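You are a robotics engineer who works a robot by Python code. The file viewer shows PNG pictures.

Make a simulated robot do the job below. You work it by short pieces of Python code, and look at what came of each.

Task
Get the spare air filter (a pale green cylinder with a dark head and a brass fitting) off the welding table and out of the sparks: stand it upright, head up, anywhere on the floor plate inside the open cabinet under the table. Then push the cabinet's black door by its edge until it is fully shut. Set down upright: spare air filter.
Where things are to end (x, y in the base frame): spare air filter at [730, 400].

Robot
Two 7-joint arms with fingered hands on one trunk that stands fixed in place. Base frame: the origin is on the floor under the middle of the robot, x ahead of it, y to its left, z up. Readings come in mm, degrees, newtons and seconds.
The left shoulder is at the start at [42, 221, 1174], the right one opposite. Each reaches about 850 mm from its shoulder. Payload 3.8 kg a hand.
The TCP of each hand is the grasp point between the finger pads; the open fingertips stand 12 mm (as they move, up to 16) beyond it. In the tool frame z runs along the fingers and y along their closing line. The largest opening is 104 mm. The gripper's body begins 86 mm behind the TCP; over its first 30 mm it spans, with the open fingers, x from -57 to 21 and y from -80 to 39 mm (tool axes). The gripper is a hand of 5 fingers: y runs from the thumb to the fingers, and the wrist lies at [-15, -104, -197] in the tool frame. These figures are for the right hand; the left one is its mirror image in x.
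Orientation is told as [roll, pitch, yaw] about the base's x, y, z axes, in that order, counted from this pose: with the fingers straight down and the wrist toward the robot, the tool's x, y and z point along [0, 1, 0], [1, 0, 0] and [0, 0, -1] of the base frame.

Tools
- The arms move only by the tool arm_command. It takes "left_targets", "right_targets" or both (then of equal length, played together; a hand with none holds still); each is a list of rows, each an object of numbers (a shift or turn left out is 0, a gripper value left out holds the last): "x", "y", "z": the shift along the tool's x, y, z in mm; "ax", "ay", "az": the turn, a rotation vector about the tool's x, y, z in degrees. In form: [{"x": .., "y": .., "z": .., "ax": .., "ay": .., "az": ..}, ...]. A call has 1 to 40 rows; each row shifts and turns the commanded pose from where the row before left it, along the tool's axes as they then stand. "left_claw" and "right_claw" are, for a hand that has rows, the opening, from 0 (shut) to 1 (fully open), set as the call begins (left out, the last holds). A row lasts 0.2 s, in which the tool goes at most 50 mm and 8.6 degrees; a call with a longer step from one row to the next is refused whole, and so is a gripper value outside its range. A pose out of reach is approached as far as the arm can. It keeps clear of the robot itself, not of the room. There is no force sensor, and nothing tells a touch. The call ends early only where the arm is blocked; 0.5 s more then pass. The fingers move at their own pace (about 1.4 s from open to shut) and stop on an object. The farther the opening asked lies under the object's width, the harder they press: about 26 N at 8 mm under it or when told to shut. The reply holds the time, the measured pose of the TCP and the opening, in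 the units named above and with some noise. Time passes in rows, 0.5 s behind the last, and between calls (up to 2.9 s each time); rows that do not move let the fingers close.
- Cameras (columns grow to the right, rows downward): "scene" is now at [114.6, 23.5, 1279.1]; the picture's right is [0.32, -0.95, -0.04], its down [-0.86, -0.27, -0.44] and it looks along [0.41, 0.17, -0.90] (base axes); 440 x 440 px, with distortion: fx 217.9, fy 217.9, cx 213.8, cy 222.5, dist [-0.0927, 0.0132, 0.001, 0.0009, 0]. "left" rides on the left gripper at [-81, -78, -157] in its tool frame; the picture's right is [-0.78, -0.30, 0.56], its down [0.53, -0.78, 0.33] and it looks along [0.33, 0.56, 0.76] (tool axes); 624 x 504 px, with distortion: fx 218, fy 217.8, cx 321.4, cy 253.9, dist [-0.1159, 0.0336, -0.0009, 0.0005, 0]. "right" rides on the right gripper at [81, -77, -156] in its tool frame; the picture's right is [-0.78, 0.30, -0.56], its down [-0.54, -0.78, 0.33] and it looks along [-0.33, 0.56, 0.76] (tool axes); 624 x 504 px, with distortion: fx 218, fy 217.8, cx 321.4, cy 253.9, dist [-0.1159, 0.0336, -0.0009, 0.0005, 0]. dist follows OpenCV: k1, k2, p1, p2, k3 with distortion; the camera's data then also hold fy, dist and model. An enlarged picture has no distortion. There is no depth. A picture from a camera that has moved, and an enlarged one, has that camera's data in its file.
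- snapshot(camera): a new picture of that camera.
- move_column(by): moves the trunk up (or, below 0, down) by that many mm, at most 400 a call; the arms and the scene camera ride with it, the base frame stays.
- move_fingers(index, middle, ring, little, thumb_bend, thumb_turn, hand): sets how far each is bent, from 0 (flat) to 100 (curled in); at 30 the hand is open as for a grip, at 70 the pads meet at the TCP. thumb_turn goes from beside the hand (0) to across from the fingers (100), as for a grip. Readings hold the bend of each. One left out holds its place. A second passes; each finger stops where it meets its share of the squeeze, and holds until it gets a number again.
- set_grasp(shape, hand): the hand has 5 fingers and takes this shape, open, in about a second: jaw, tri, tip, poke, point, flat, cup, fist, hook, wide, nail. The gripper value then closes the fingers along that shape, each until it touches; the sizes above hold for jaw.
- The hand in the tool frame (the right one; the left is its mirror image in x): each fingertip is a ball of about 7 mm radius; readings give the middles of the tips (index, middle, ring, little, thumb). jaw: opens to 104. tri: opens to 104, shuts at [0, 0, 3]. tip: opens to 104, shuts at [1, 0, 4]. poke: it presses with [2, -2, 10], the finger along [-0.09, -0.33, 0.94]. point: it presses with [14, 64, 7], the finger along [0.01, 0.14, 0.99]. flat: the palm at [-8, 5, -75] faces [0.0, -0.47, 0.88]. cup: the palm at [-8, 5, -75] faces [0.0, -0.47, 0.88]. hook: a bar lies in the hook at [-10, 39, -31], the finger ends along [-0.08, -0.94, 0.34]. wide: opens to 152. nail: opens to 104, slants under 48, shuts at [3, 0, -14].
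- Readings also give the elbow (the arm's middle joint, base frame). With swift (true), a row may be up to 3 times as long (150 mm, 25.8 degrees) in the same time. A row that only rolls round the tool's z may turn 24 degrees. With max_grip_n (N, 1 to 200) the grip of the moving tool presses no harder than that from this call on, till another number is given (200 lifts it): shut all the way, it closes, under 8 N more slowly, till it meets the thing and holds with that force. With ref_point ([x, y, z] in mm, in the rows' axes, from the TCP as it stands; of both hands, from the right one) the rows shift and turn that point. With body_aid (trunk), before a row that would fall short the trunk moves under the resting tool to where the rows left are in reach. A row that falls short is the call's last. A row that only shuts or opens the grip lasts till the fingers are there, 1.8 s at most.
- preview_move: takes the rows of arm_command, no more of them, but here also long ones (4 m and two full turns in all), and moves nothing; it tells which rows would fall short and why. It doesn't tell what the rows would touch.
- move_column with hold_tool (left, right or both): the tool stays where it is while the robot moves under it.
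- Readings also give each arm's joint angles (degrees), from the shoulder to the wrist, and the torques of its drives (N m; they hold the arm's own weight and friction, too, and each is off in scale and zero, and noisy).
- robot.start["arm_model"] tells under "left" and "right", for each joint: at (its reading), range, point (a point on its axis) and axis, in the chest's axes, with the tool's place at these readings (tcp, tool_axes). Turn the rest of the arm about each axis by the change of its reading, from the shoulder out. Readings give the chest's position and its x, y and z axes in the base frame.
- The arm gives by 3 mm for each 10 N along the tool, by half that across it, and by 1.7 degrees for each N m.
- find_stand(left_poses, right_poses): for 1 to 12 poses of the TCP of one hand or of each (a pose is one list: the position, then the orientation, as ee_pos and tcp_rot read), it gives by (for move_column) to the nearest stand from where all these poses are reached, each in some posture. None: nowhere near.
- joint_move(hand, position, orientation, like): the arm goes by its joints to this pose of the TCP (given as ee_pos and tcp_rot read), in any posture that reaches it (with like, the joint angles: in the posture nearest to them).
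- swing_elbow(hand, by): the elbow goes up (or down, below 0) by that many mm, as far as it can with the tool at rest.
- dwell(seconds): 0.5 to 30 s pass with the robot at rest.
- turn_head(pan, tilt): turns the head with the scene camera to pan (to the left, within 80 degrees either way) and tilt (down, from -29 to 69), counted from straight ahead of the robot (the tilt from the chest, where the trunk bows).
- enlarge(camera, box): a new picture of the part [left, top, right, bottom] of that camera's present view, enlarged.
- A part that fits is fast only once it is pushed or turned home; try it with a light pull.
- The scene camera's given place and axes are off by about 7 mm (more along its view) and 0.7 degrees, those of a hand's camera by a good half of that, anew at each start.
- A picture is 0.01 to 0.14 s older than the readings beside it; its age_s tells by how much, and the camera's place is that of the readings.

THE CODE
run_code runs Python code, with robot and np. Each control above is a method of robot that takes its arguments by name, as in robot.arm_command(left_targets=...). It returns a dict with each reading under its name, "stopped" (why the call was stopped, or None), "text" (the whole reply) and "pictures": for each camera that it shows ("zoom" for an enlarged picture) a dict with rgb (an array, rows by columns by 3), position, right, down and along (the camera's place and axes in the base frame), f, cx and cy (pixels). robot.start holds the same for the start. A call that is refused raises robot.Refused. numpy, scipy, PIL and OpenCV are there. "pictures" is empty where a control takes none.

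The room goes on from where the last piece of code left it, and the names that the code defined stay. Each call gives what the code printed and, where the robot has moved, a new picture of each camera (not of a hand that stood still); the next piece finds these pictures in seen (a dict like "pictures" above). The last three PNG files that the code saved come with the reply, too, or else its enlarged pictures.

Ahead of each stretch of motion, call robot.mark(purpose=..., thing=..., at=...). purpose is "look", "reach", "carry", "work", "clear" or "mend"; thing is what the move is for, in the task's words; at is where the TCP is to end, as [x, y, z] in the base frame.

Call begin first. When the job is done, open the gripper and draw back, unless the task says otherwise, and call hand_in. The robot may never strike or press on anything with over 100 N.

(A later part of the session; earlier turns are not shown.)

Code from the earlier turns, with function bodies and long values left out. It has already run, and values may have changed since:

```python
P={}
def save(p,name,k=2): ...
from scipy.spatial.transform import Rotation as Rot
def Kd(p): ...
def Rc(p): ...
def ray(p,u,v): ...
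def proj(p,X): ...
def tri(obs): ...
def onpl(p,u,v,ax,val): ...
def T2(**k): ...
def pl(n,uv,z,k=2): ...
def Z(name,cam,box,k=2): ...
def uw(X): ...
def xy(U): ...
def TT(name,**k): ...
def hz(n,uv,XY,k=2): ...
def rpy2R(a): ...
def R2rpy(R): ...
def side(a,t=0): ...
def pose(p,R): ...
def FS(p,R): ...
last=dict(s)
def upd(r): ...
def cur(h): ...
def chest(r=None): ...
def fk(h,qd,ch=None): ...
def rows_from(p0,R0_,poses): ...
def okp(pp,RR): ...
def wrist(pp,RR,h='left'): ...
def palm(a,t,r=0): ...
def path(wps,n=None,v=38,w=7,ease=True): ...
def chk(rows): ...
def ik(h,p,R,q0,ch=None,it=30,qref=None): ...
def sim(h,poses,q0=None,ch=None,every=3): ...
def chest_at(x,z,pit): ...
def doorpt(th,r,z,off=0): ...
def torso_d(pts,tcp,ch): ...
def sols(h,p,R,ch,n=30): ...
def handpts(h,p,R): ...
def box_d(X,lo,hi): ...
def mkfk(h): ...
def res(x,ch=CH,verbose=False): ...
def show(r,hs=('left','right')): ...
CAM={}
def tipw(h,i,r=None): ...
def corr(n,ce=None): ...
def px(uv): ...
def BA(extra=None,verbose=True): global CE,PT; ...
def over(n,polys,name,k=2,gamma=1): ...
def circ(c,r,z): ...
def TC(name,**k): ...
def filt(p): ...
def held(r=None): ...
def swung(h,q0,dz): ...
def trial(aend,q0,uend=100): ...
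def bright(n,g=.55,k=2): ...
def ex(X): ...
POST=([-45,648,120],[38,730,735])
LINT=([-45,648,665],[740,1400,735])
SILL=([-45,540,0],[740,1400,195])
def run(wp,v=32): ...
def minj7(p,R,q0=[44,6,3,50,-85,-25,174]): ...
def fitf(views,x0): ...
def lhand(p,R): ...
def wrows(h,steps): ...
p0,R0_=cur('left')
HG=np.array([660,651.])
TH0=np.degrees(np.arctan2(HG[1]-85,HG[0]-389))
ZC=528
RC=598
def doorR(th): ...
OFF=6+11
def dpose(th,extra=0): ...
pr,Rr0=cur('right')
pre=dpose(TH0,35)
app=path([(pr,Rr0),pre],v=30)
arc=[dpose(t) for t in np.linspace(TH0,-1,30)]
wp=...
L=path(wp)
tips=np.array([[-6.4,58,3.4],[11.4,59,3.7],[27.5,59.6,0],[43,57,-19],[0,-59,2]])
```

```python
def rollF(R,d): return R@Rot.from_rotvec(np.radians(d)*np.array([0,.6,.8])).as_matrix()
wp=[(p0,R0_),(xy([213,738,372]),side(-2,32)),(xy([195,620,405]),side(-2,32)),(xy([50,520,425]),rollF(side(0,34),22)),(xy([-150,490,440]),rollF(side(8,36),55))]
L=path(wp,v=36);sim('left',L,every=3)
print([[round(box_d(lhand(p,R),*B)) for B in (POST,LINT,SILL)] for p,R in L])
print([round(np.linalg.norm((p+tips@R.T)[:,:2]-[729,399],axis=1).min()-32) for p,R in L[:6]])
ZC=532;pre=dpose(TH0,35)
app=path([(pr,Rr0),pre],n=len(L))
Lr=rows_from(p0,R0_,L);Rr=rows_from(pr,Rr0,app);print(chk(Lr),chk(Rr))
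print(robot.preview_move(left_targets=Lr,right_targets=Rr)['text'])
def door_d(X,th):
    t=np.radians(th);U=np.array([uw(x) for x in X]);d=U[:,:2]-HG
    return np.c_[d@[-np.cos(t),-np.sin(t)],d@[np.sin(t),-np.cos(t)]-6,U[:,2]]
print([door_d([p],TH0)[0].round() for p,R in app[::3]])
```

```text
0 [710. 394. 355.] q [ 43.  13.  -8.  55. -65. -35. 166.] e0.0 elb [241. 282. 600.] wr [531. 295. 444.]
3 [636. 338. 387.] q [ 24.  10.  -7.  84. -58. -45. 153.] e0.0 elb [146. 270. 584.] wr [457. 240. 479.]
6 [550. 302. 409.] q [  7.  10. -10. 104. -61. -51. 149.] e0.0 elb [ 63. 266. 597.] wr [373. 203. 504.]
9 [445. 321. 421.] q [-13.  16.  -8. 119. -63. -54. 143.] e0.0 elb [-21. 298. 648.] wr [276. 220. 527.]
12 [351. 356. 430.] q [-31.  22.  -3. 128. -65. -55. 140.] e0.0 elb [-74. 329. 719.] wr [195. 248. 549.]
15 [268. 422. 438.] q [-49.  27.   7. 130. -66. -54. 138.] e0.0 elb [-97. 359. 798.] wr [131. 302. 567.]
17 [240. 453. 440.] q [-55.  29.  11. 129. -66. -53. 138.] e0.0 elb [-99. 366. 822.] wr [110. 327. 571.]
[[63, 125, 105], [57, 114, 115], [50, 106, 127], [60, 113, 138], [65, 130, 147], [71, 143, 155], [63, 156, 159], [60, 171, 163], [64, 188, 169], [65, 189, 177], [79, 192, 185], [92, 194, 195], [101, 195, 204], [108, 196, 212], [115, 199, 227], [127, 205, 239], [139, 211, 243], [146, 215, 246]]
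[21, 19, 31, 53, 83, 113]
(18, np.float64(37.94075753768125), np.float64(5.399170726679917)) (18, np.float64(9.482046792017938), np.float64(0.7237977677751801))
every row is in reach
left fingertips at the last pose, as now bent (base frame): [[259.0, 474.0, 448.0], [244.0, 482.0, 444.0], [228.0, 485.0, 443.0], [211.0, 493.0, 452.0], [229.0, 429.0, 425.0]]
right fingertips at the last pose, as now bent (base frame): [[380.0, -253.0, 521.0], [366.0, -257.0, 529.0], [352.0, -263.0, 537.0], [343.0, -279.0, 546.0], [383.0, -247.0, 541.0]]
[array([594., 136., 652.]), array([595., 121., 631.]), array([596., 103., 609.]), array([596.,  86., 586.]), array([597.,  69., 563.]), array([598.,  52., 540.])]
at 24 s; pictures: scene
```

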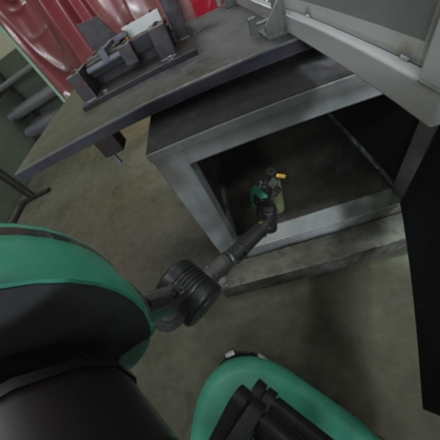

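```python
robot.mark(purpose='clear',thing='spare air filter',at=[float(v) for v in L[-1][0]])
r=robot.arm_command(left_targets=wrows('left',[[0,0,3.5]])+[dict(z=0.0)]*4,left_claw=1.0);show(r,['left']);print(r['left_fingertips'])
Z('g3','left',[250,210,470,410]);bright('g3');Z('g4','scene',[215,130,325,240]);bright('g4')
```

```text
t 25.8 stopped None
left [717.7, 399.4, 346.6] [-58.4, 0.0, 88.3] w 96.6 q [45.9, 13.0, -8.8, 50.0, -66.3, -34.0, 169.1] elb [254.8, 283.5, 603.0] tq [11.49, 3.9, 1.81, 5.52, -0.58, -0.07, -0.09]
chest [117.6, -0.4, 891.7] [[0.861, 0.0, -0.5086], [0.0, 1.0, 0.0001], [0.5086, 0.0, 0.861]] [-2.0, 454.0]
[[-5.9, 56.3, 4.6], [10.7, 57.5, 4.4], [27.0, 54.6, -0.2], [42.7, 53.8, -16.9], [0.1, -57.5, 1.9]]
at 26 s; pictures: scene, left, g3.png, g4.png
```

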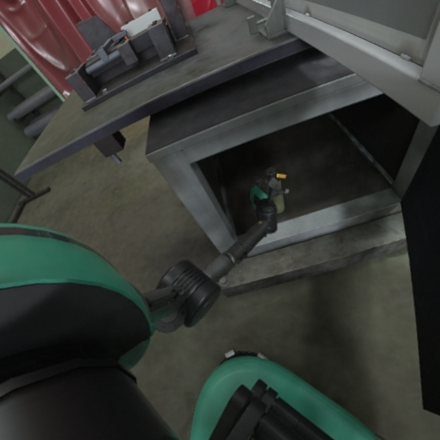

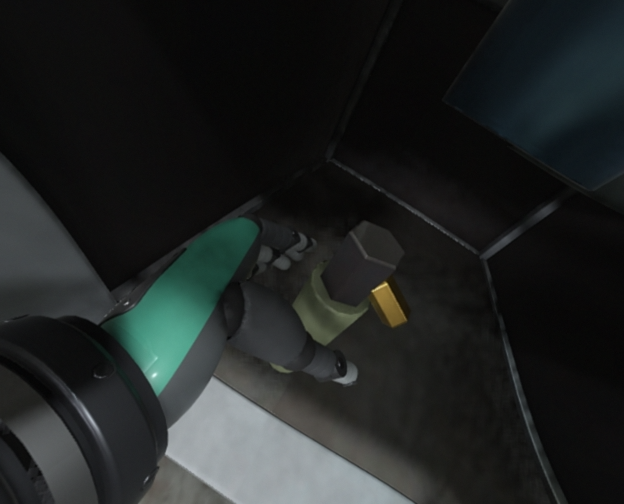

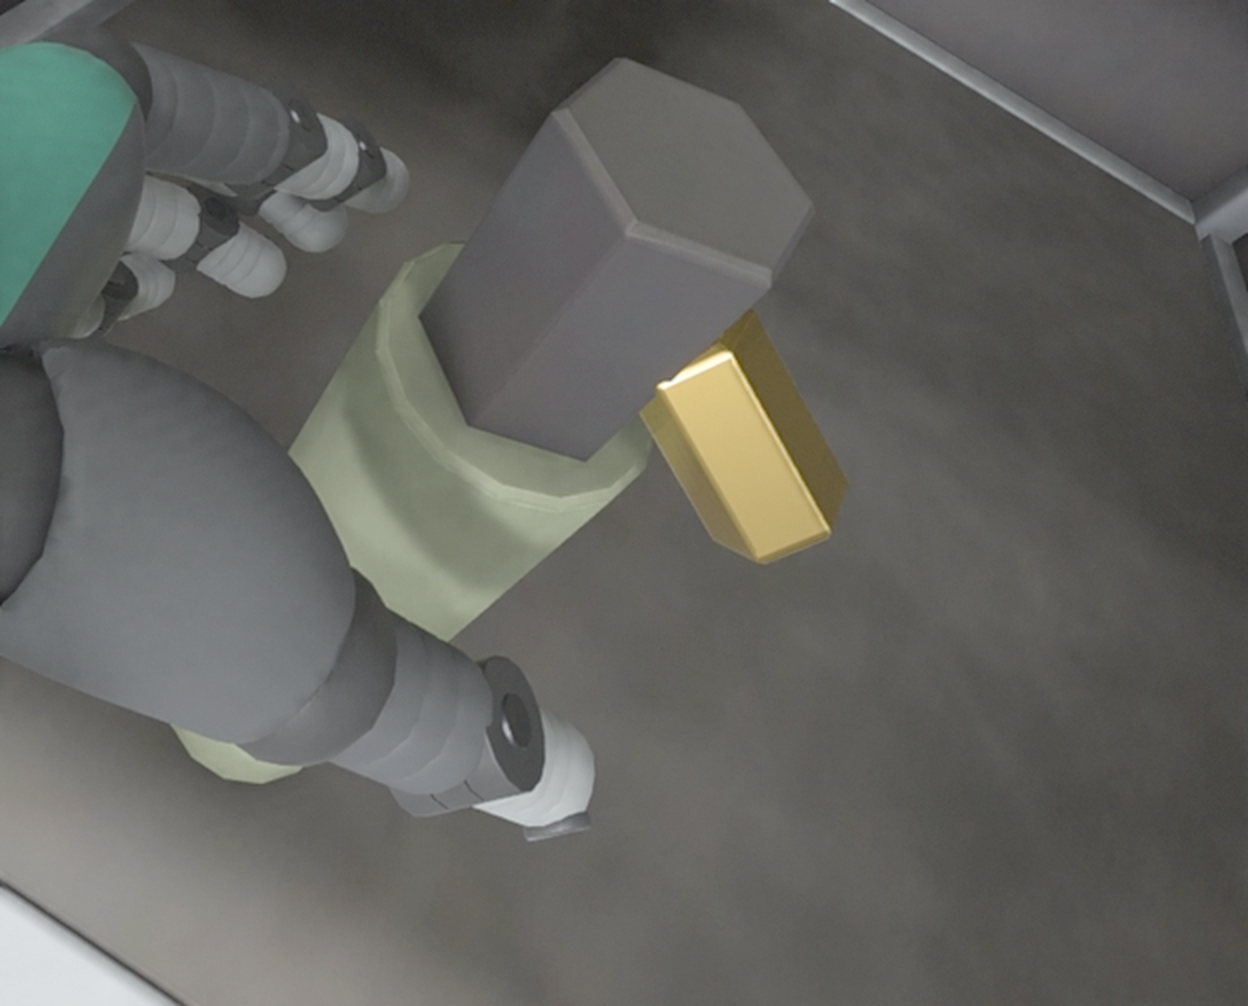

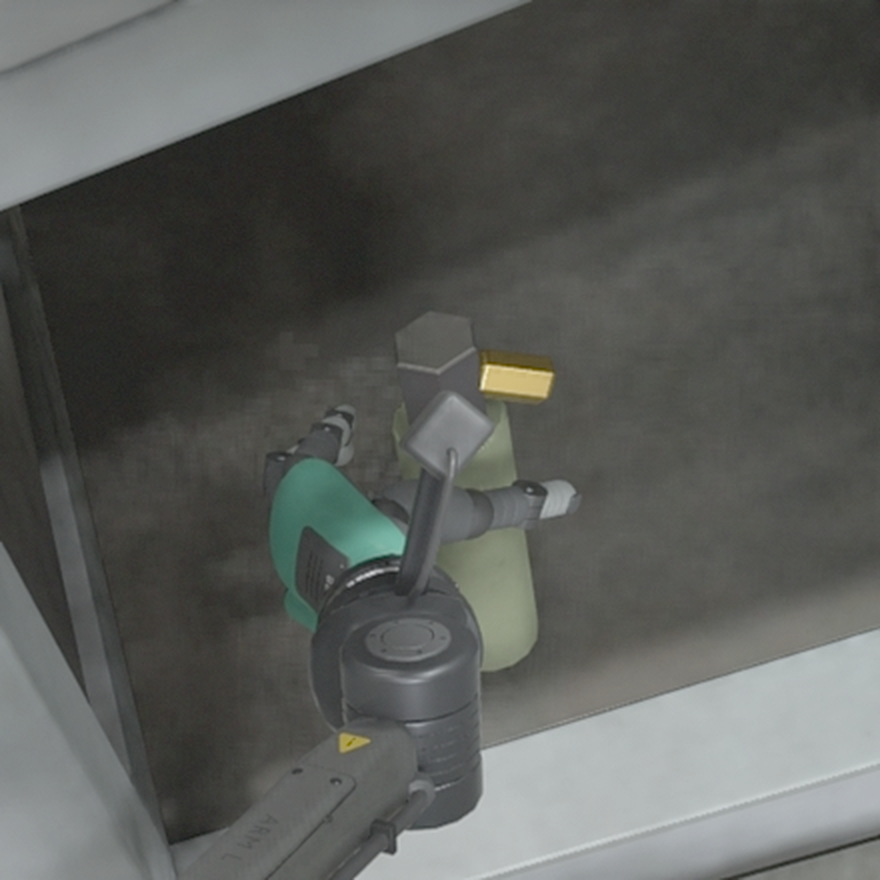

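```python
p0,R0_=cur('left');wp[0]=(p0,R0_);L=path(wp,v=36)
app=path([(pr,Rr0),pre],n=len(L))
Lr=rows_from(p0,R0_,L);Rr=rows_from(pr,Rr0,app)
t=robot.preview_move(left_targets=Lr,right_targets=Rr)['text'];print(t[:60])
if 'every row is in reach' in t:
    robot.mark(purpose='clear',thing='spare air filter',at=[float(v) for v in L[-1][0]])
    r=robot.arm_command(left_targets=Lr,right_targets=Rr);show(r);print(pre[0],r['right_fingertips'])
    Z('g4','scene',[215,130,325,240]);over('g4',[circ([730,400],25,z) for z in (194,369)],'g4.png',gamma=.55)
    Z('d4','right',[200,170,400,390]);CAM['d4']='r';bright('d4',.5)
```

```text
every row is in reach
left fingertips at the last pose, as n
t 30.0 stopped None
left [240.7, 454.1, 442.3] [-11.1, -23.9, 60.6] w 97.6 q [-56.6, 30.7, 12.5, 130.0, -64.9, -53.8, 139.7] elb [-91.5, 377.1, 828.8] tq [-6.98, 0.25, 2.9, 3.23, -0.53, -0.46, -0.02]
right [379.6, -254.3, 532.0] [-59.6, 56.1, -131.2] w 4.7 q [59.9, 81.0, -56.5, 108.6, -67.0, 86.8, -75.6] elb [203.1, -508.5, 817.0] tq [7.63, 12.26, 6.38, 1.26, 0.43, 0.65, 0.06]
chest [119.1, 0.0, 889.9] [[0.8587, 0.0, -0.5124], [0.0, 1.0, 0.0001], [0.5124, -0.0001, 0.8587]] [-2.0, 454.0]
[ 380.3 -254.2  532. ] [[6.2, 8.1, 4.0], [-10.8, 9.0, 4.1], [-27.8, 10.1, 1.3], [-43.1, 12.8, -12.1], [-0.3, -10.8, 2.6]]
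at 32 s; pictures: scene, right, left, g4.png, d4.png
```

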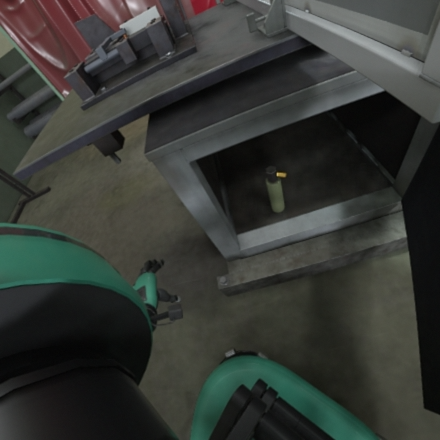

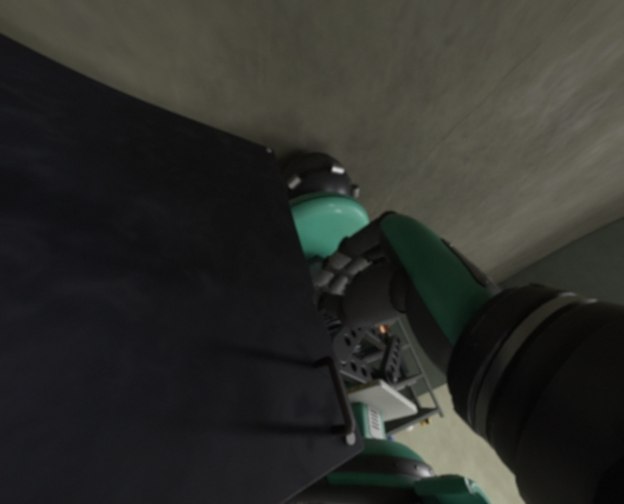

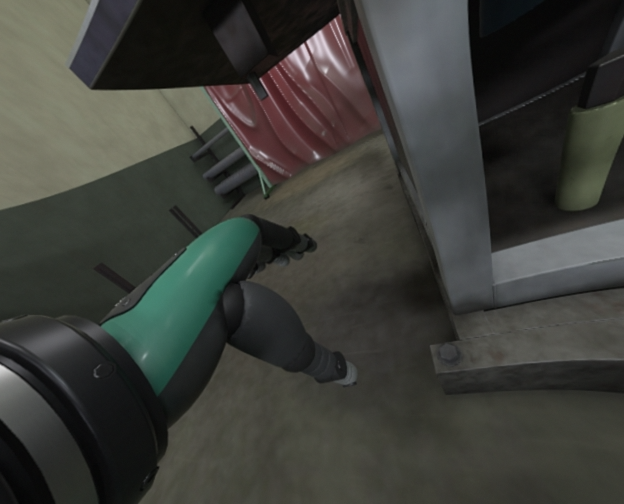

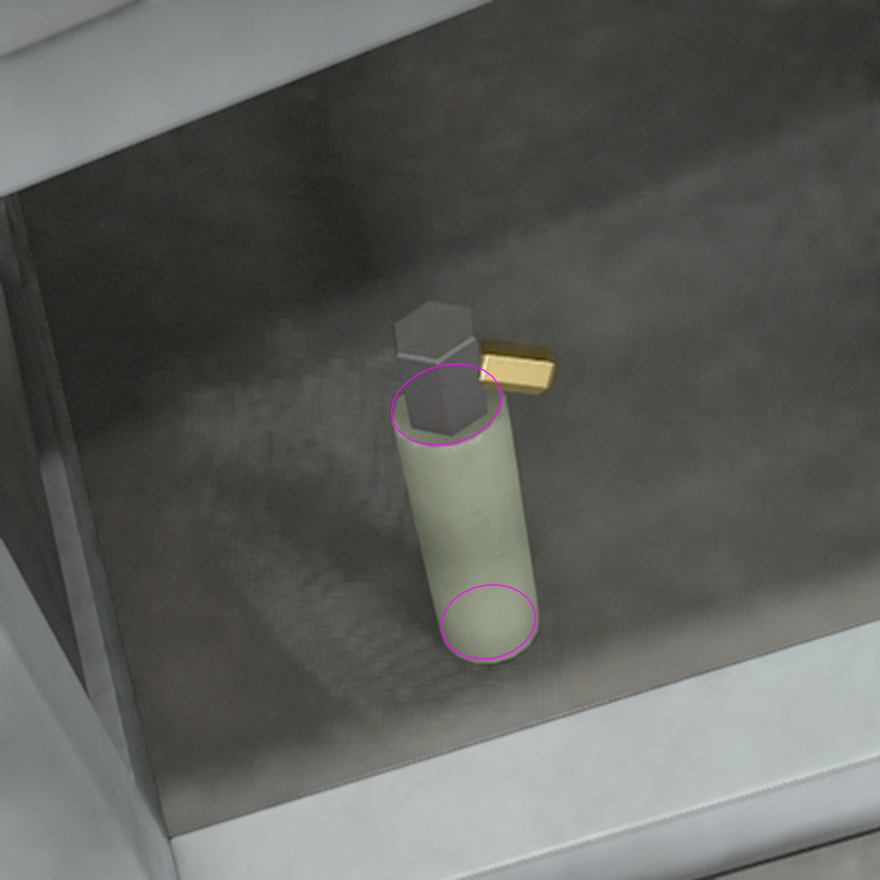

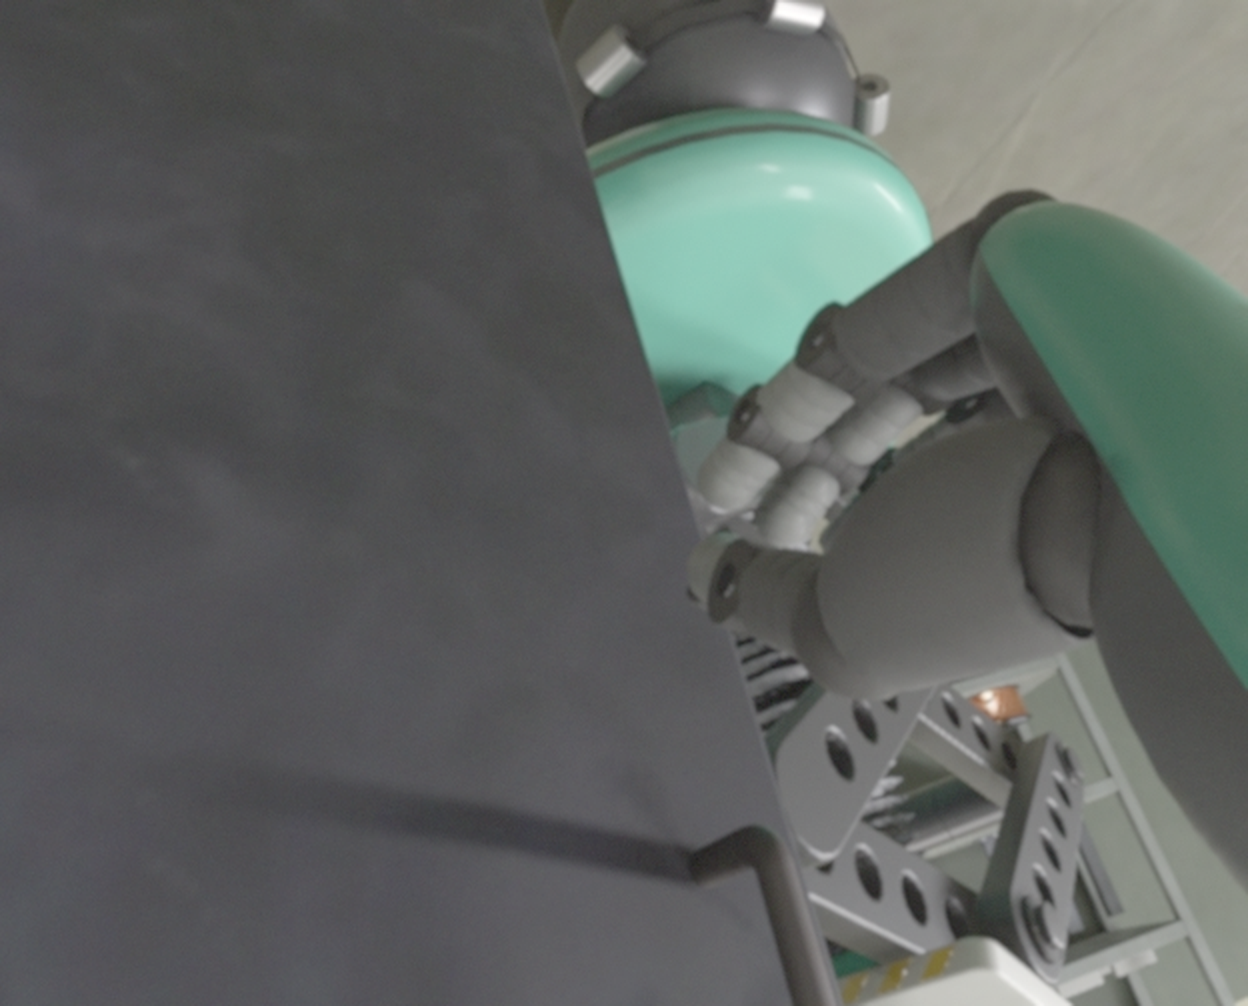

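```python
X=TC('handle low',d1=(503,540),d2=(581,645),d4=(699,866));print(door_d([X],TH0))
pr,Rr0=cur('right');tp=np.array(last['right_fingertips'])
print(door_d(pr+tp@Rr0.T,TH0))
def arcposes(ths): return [dpose(t) for t in ths]
ths=np.r_[TH0+2,TH0+.8,TH0-.2,TH0-1.4,TH0-3,np.linspace(TH0-5.2,10,20),7.8,6,4.8,4]
arc=arcposes(ths);fin=arcposes([3,2,1,.3,0,-.5,-1])
pc_r=(pre[0],pre[1])
Rr=rows_from(*pc_r,arc+fin);print(chk(Rr));print(robot.preview_move(right_targets=Rr)['text'])
sim('right',arc+fin,every=5)
for th in (TH0,45,25,10,0):
    p,R=dpose(th);print(th,'tips',door_d(p+tp@R.T,th)[:,:2].round().tolist(),'cam',door_d([p+R@[81,-77,-156]],th).round())
P['l6']=seen['left'];CAM['l6']='l';Z('k0','left',[420,130,600,340]);CAM['k0']='l';bright('k0')
```

```text
handle low xyz [ 358.7 -207.1  586.9] uwz [400.1 107.2 586.9] err [0.4 0.9 1.1]
[[602.7  -5.6 586.9]]
[[597.5  44.8 521.2]
 [612.7  43.4 528.6]
 [627.9  44.9 536.6]
 [641.8  57.1 545.5]
 [593.9  40.4 540.4]]
(36, np.float64(27.043355458335864), np.float64(2.8701222217618674))
every row is in reach
right fingertips at the last pose, as now bent (base frame): [[501.0, 416.0, 520.0], [488.0, 423.0, 528.0], [473.0, 427.0, 536.0], [454.0, 423.0, 540.0], [504.0, 411.0, 540.0]]
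0 [ 377. -241.  532.] q [ 60.  80. -57. 111. -69.  86. -73.] e0.0 elb [ 205. -504.  812.] wr [ 477. -371.  683.]
5 [ 352. -170.  532.] q [ 58.  78. -58. 120. -70.  77. -62.] e0.0 elb [ 205. -502.  802.] wr [ 444. -313.  677.]
10 [330. -37. 532.] q [ 56.  64. -63. 129. -82.  64. -38.] e0.0 elb [ 232. -471.  738.] wr [ 404. -200.  665.]
15 [338.  98. 532.] q [  58.   41.  -70.  123. -100.   57.  -17.] e0.0 elb [ 272. -390.  661.] wr [390. -83. 653.]
20 [376. 227. 532.] q [  58.   18.  -73.  108. -119.   50.    1.] e0.0 elb [ 292. -282.  619.] wr [388.  32. 641.]
25 [440. 342. 532.] q [  58.   -5.  -72.   83. -134.   40.   10.] e0.0 elb [ 294. -168.  618.] wr [404. 143. 628.]
30 [478. 389. 532.] q [  60.  -16.  -70.   67. -138.   34.   12.] e0.0 elb [ 295. -112.  637.] wr [419. 193. 622.]
35 [499. 412. 532.] q [  63.  -23.  -69.   55. -136.   29.    9.] e0.2 elb [300. -82. 657.] wr [432. 217. 620.]
64.41496635945946 tips [[597.0, 10.0], [612.0, 9.0], [627.0, 10.0], [641.0, 22.0], [593.0, 6.0]] cam [[481. 147. 601.]]
45 tips [[597.0, 9.0], [612.0, 10.0], [627.0, 14.0], [639.0, 29.0], [594.0, 6.0]] cam [[463. 136. 586.]]
25 tips [[598.0, 8.0], [612.0, 11.0], [626.0, 18.0], [637.0, 34.0], [594.0, 6.0]] cam [[450. 127. 570.]]
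10 tips [[598.0, 7.0], [612.0, 11.0], [626.0, 18.0], [637.0, 34.0], [594.0, 7.0]] cam [[451. 132. 558.]]
0 tips [[598.0, 6.0], [612.0, 11.0], [626.0, 18.0], [637.0, 35.0], [594.0, 8.0]] cam [[452. 135. 550.]]
at 34 s; pictures: scene, k0.png
```

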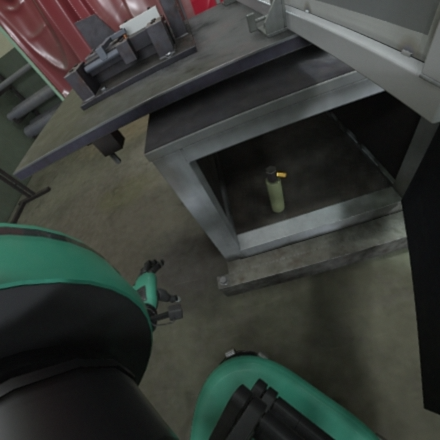

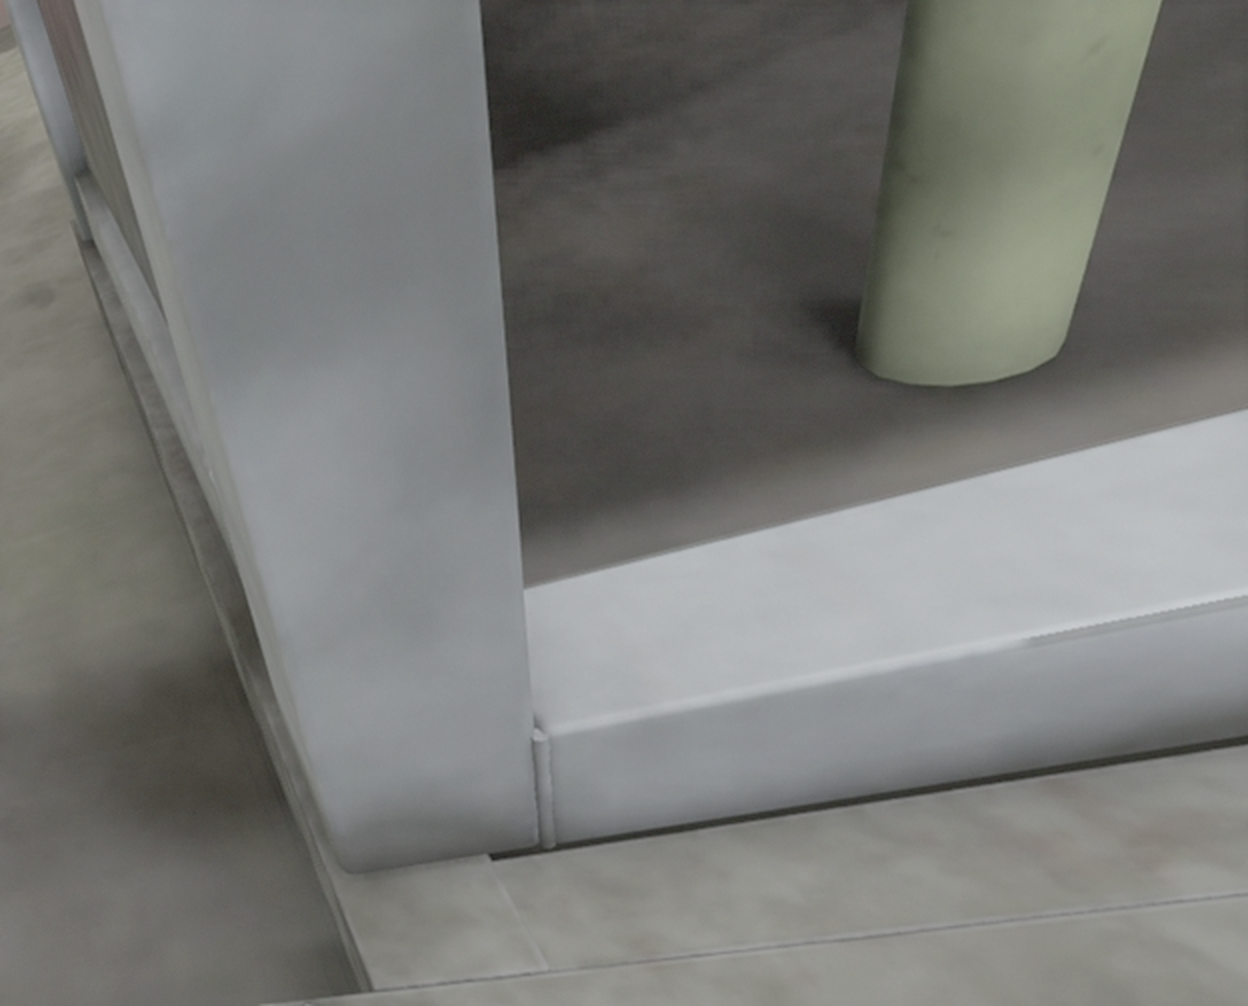

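```python
robot.mark(purpose='work',thing="cabinet's black door",at=[float(v) for v in dpose(0)[0]])
r=robot.arm_command(right_targets=rows_from(*pc_r,arc));show(r,['right']);print(arc[-1][0],r['right_fingertips'])
pc_r=arc[-1]
Z('k1','left',[420,130,600,340]);CAM['k1']='l';bright('k1')
Z('k2','scene',[150,100,330,280]);CAM['k2']='s';bright('k2')
```

```text
t 40.2 stopped None
right [462.8, 372.2, 532.3] [-93.2, 59.9, 151.7] w 4.6 q [66.7, -10.2, -79.0, 72.2, -132.9, 30.7, 19.7] elb [322.4, -140.2, 648.9] tq [10.05, -11.81, 5.15, 5.55, 0.11, -1.0, -0.02]
chest [117.1, 0.9, 893.1] [[0.8617, -0.0001, -0.5075], [0.0, 1.0, -0.0002], [0.5075, 0.0002, 0.8617]] [-2.0, 454.0]
[464.5 373.1 532. ] [[6.2, 8.1, 4.0], [-10.8, 9.0, 4.1], [-27.8, 10.1, 1.3], [-43.1, 12.8, -12.1], [-0.6, -10.6, 3.3]]
at 42 s; pictures: scene, right, k1.png, k2.png
```

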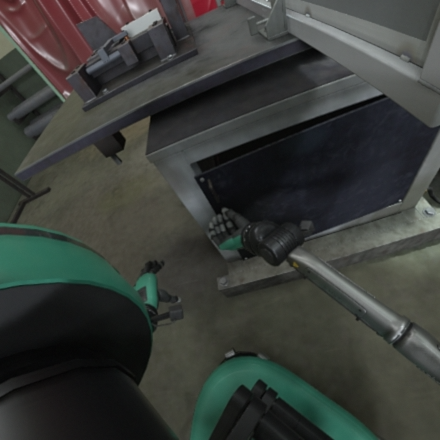

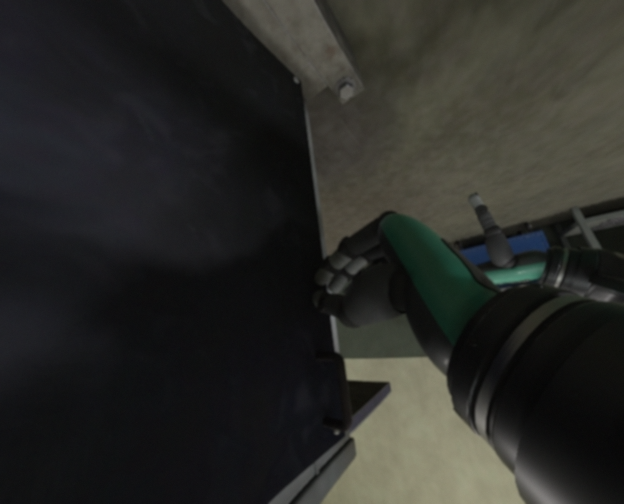

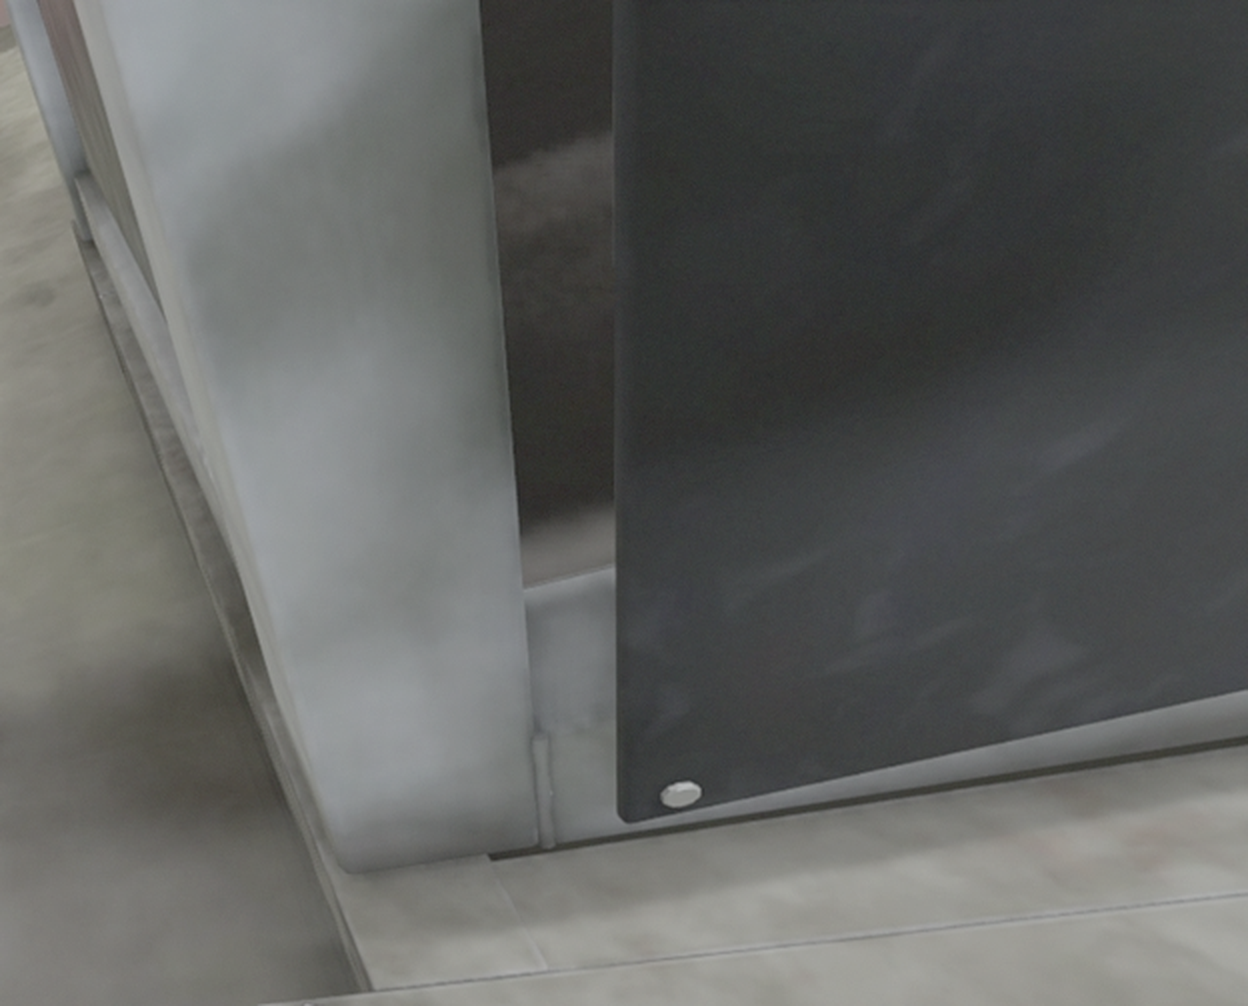

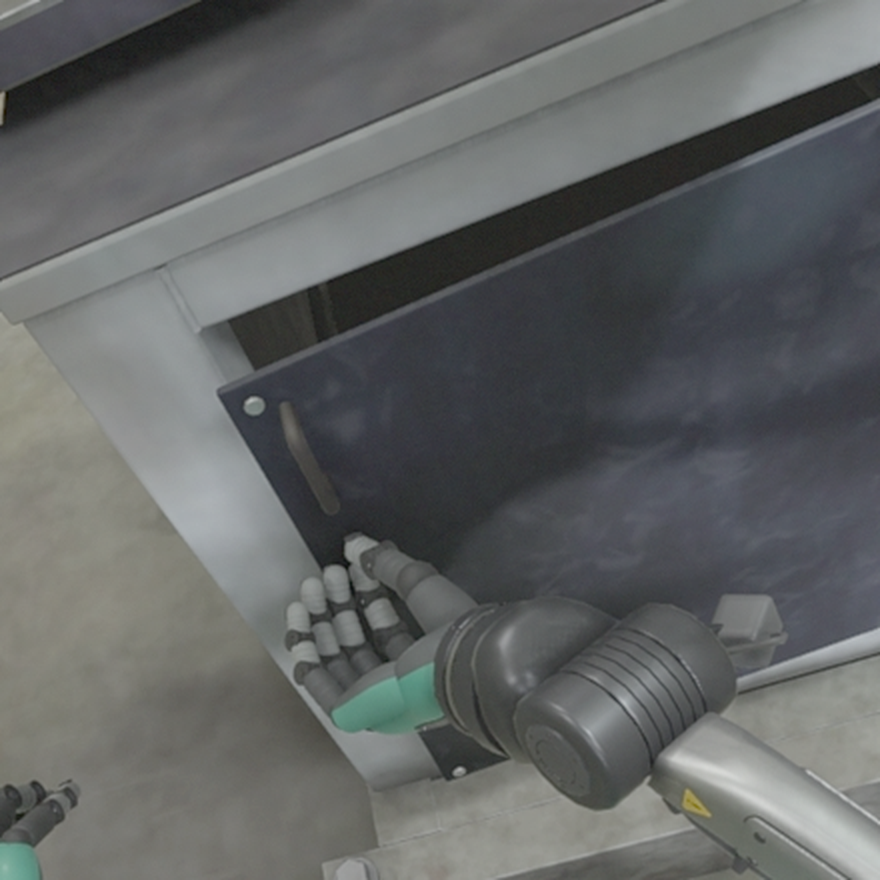

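```python
print('door bottom outer',uw(onpl(corr('k1'),*px((628,823)),2,194)),'frame corner',uw(onpl(corr('k1'),*px((535,733)),2,193)))
print('door top outer',uw(onpl(corr('k2'),*px((219,394)),2,667)),'frame corner',uw(onpl(corr('k2'),*px((200,331)),2,670)))
TC('screw low',k1=(681,794),k2=(460,771))
pr,Rr0=cur('right');print([uw(x) for x in pr+np.array(last['right_fingertips'])@Rr0.T])
```

```text
door bottom outer [ 41.3 613.8 194. ] frame corner [ 33.4 657.5 193. ]
door top outer [ 40.3 605.9 667. ] frame corner [ 35.2 652.5 670. ]
screw low xyz [466.7 392.2 213.4] uwz [ 52.7 607.3 213.4] err [1.3 1.3]
[array([ 63.9, 594.9, 522.3]), array([ 49.6, 589.7, 530. ]), array([ 36.2, 581.8, 537.5]), array([ 27. , 564.2, 542.5]), array([ 67.6, 594.9, 541.9])]
at 42 s; pictures: none, as the robot has not moved
```

```python
fin=arcposes([3.2,2.3,1.5,.8,.3,0,-.2])
r=robot.arm_command(right_targets=rows_from(*pc_r,fin));show(r,['right']);pc_r=fin[-1]
print('cmd',uw(pc_r[0]),'meas',uw(r['right_ee_pos']),r['right_fingertips'])
Z('k1','left',[420,130,600,340]);bright('k1')
Z('k2','scene',[150,100,330,280]);bright('k2')
print('door bottom',P['k1']['position'])
```

```text
t 45.5 stopped None
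right [492.8, 407.7, 529.4] [-95.2, 59.9, 145.7] w 4.6 q [75.6, -18.8, -87.0, 57.5, -130.5, 21.2, 29.3] elb [343.4, -99.1, 685.3] tq [11.51, -11.48, 5.29, 5.01, -0.02, -0.99, 0.0]
chest [117.7, -0.1, 891.9] [[0.861, -0.0001, -0.5086], [0.0, 1.0, -0.0002], [0.5086, 0.0002, 0.861]] [-2.0, 454.0]
cmd [ 61.9 636.1 532. ] meas [ 60.2 636.7 529.4] [[6.2, 8.1, 4.0], [-10.8, 9.0, 4.1], [-27.8, 10.1, 1.3], [-43.1, 12.8, -12.1], [-0.6, -10.6, 3.3]]
door bottom [215.8 308.4 566.4]
at 47 s; pictures: scene, right, k1.png, k2.png
```

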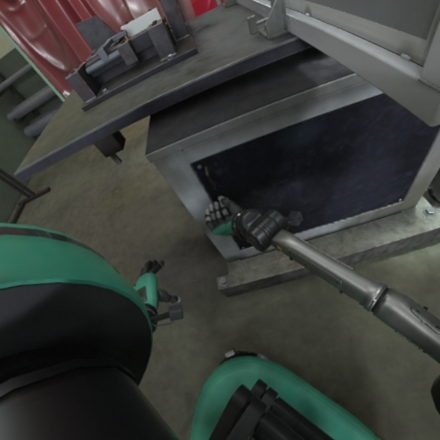

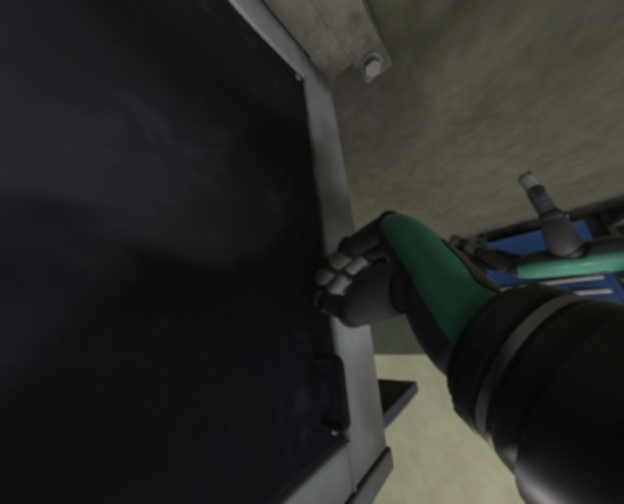

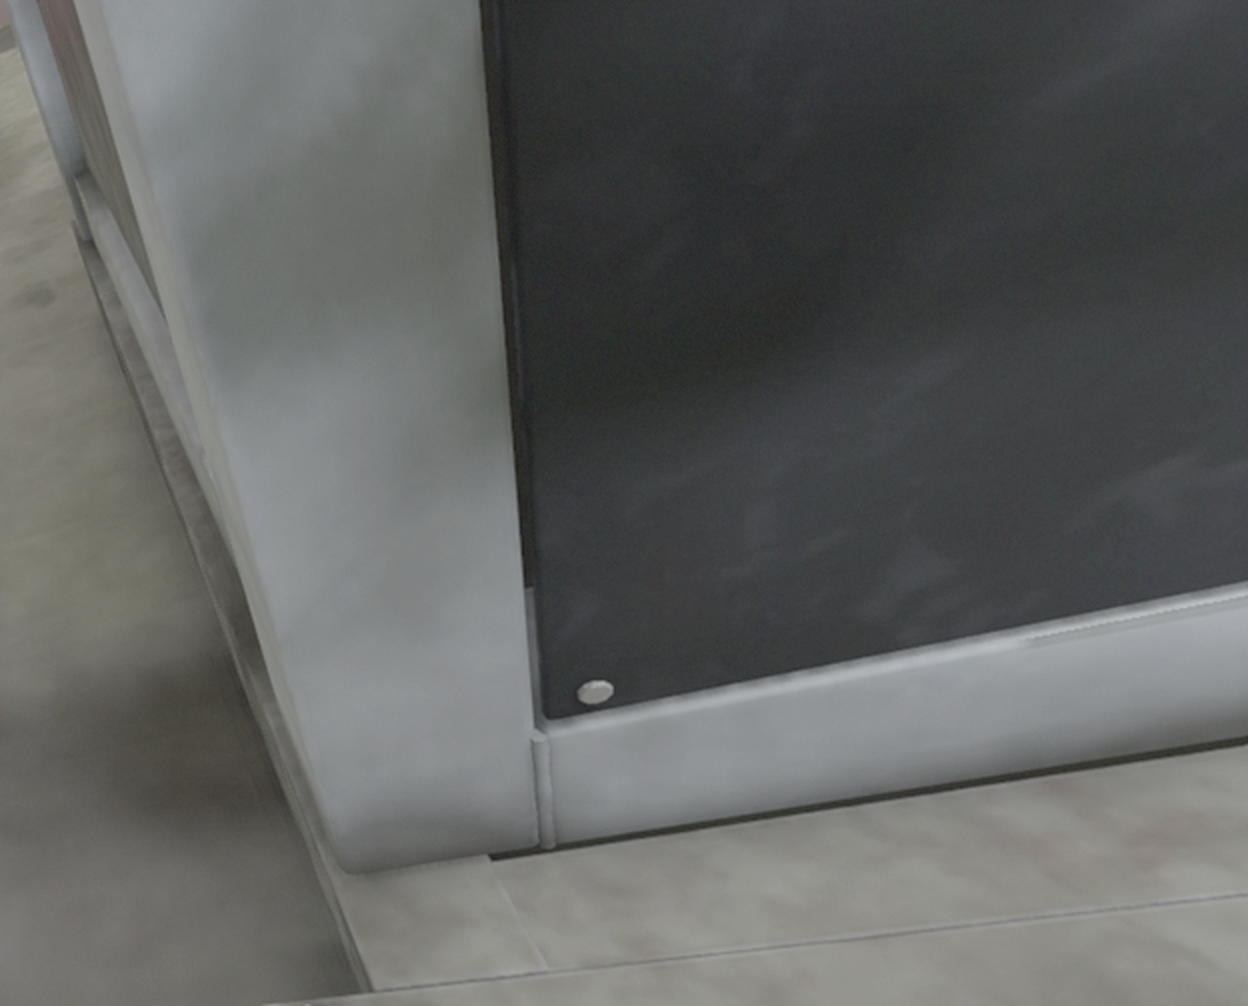

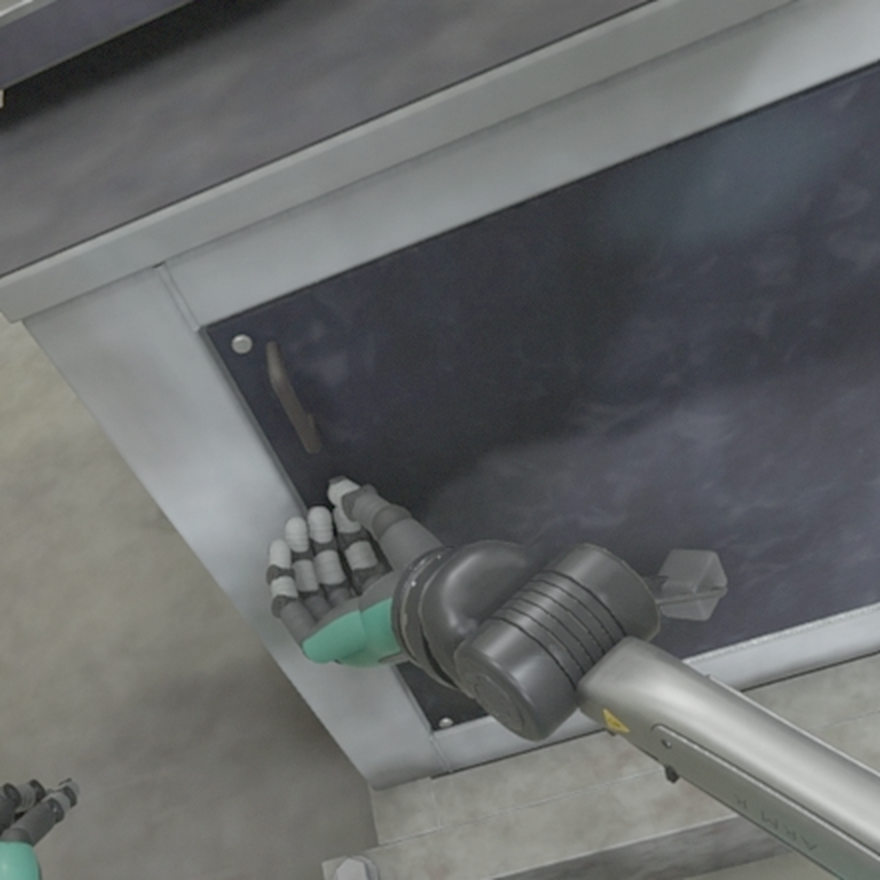

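```python
def screw():
    im=P['k1']['rgb'].astype(float).mean(2);sub=im[325:365,275:320];m=(sub>sub.max()*.7)&(np.arange(40)[:,None]<28)
    ys,xs=np.nonzero(m);return xs.mean()+275,ys.mean()+325
s0_=screw()
fin=arcposes([-.45,-.7])
r=robot.arm_command(right_targets=rows_from(*pc_r,fin));show(r,['right']);pc_r=fin[-1]
print('cmd',uw(pc_r[0]),'meas',uw(r['right_ee_pos']),r['right_fingertips'])
Z('k1','left',[420,130,600,340]);bright('k1');print(s0_,screw())
Z('k2','scene',[150,100,330,280]);bright('k2')
```

```text
t 49.8 stopped None
right [494.9, 408.2, 529.2] [-95.3, 59.9, 145.7] w 4.9 q [75.9, -19.4, -87.3, 56.2, -129.1, 20.6, 28.2] elb [344.6, -97.2, 689.1] tq [11.54, -12.63, 6.19, 4.01, -0.12, -1.41, 0.06]
chest [118.2, -0.7, 892.8] [[0.8612, -0.0001, -0.5083], [0.0002, 1.0, 0.0003], [0.5083, -0.0004, 0.8612]] [-2.0, 454.0]
cmd [ 61.8 641.3 532. ] meas [ 61.3 638.6 529.2] [[6.2, 8.1, 4.0], [-10.8, 9.0, 4.1], [-27.8, 10.1, 1.3], [-43.1, 12.8, -12.1], [-1.4, -11.0, 3.4]]
(np.float64(299.7586206896552), np.float64(342.2068965517241)) (np.float64(299.03846153846155), np.float64(342.15384615384613))
at 51 s; pictures: scene, k1.png, k2.png
```

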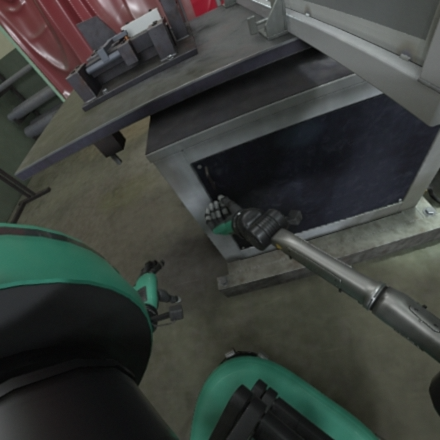

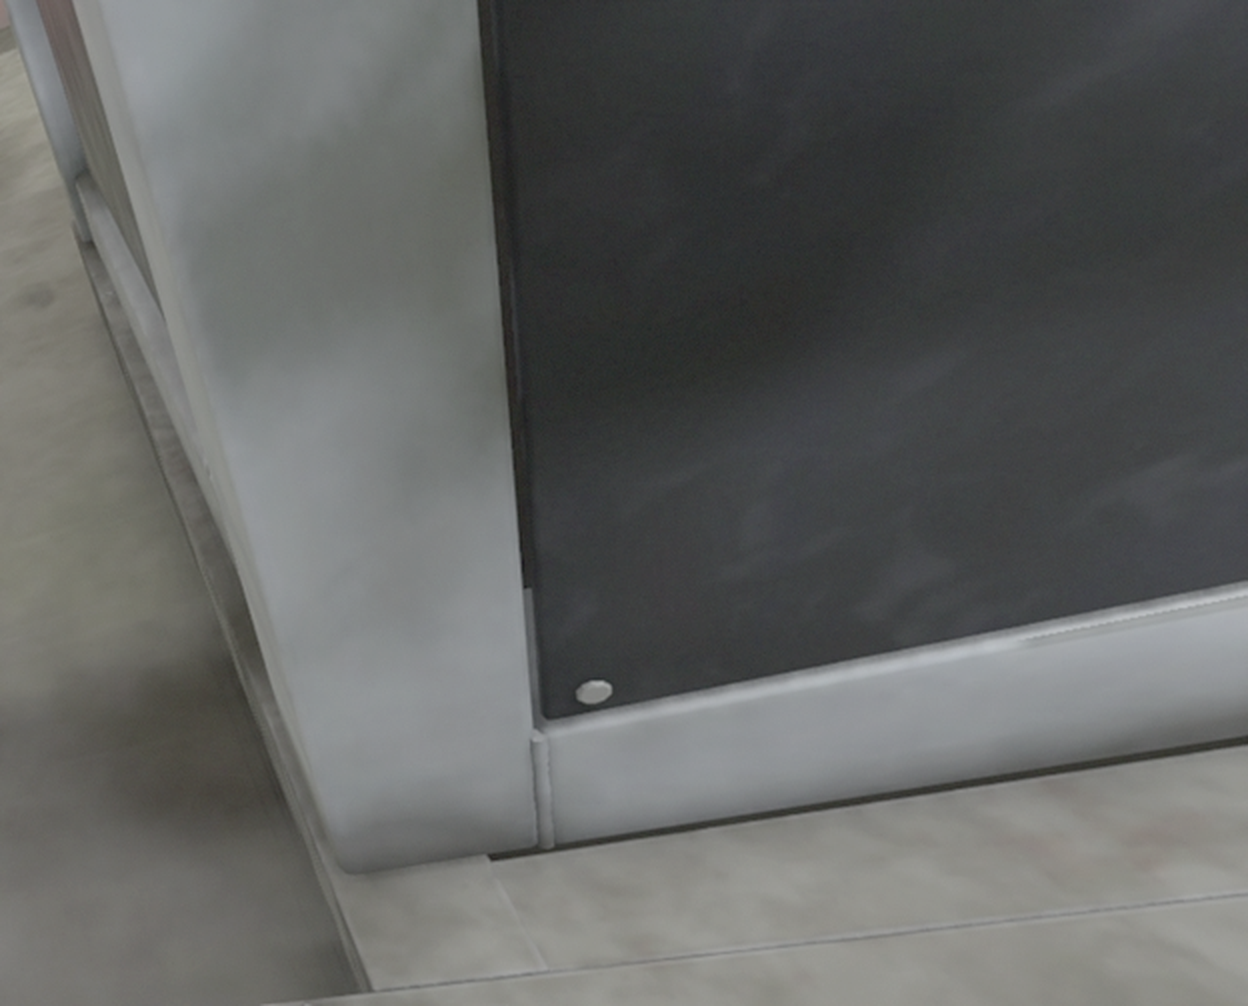

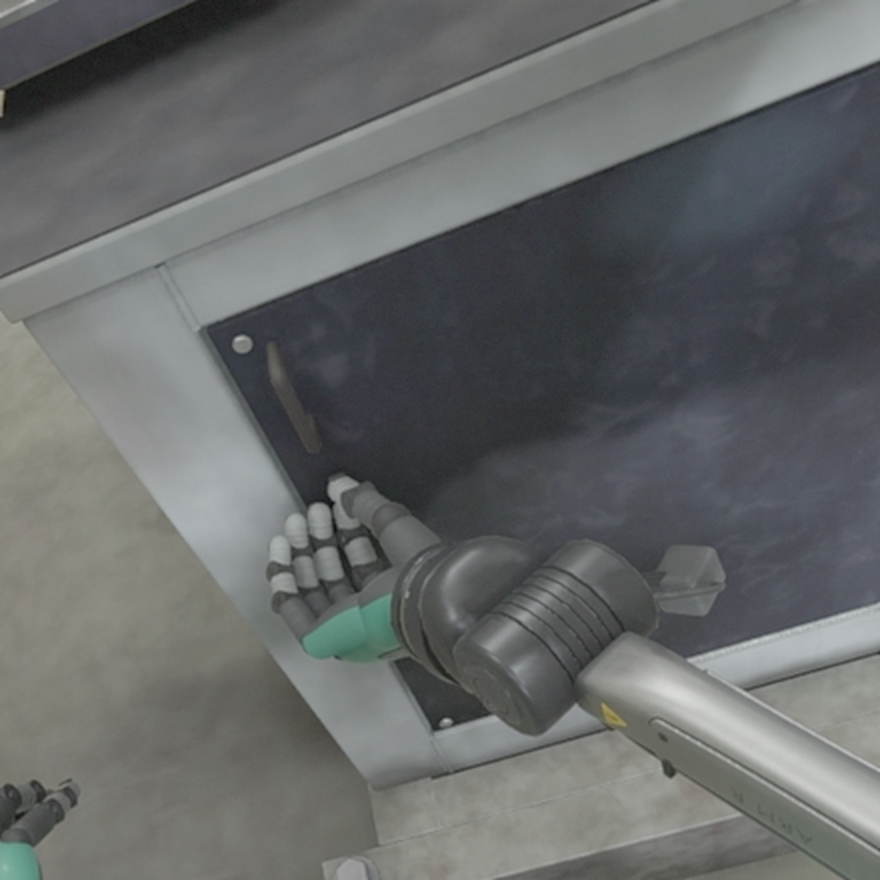

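```python
Lb=path([pc_r,(xy([66,580,524]),doorR(4)),(xy([110,430,520]),doorR(18))],v=32)
Rr=rows_from(*pc_r,Lb);t=robot.preview_move(right_targets=Rr)['text'];print(chk(Rr),t[:80])
if 'every row is in reach' in t:
    robot.mark(purpose='clear',thing="cabinet's black door",at=[float(v) for v in Lb[-1][0]])
    r=robot.arm_command(right_targets=Rr,right_claw=1.0);show(r)
    Z('k1','left',[420,130,600,340]);bright('k1');print(screw())
    Z('k2','scene',[150,70,440,300]);bright('k2')
```

```text
(9, np.float64(30.669739914955443), np.float64(3.0077214568465935)) every row is in reach
right fingertips at the last pose, as now bent (base frame
t 55.6 stopped None
left [242.2, 454.1, 442.7] [-11.1, -23.9, 60.6] w 97.6 q [-56.1, 30.6, 12.1, 129.6, -64.9, -53.9, 139.5] elb [-92.4, 374.8, 827.8] tq [-6.76, 0.53, 2.92, 3.53, -0.62, -0.52, -0.05]
right [380.9, 225.7, 520.2] [-85.0, 59.7, 173.5] w 101.9 q [83.0, 20.0, -98.7, 106.3, -114.8, 26.0, 18.4] elb [372.3, -291.9, 696.3] tq [10.22, -4.02, 5.96, 4.16, 0.01, -1.13, 0.03]
chest [118.4, -0.2, 893.0] [[0.8613, 0.0, -0.5081], [0.0, 1.0, -0.0001], [0.5081, 0.0001, 0.8613]] [-2.0, 454.0]
(np.float64(299.2631578947368), np.float64(341.6842105263158))
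at 57 s; pictures: scene, right, k1.png, k2.png
```

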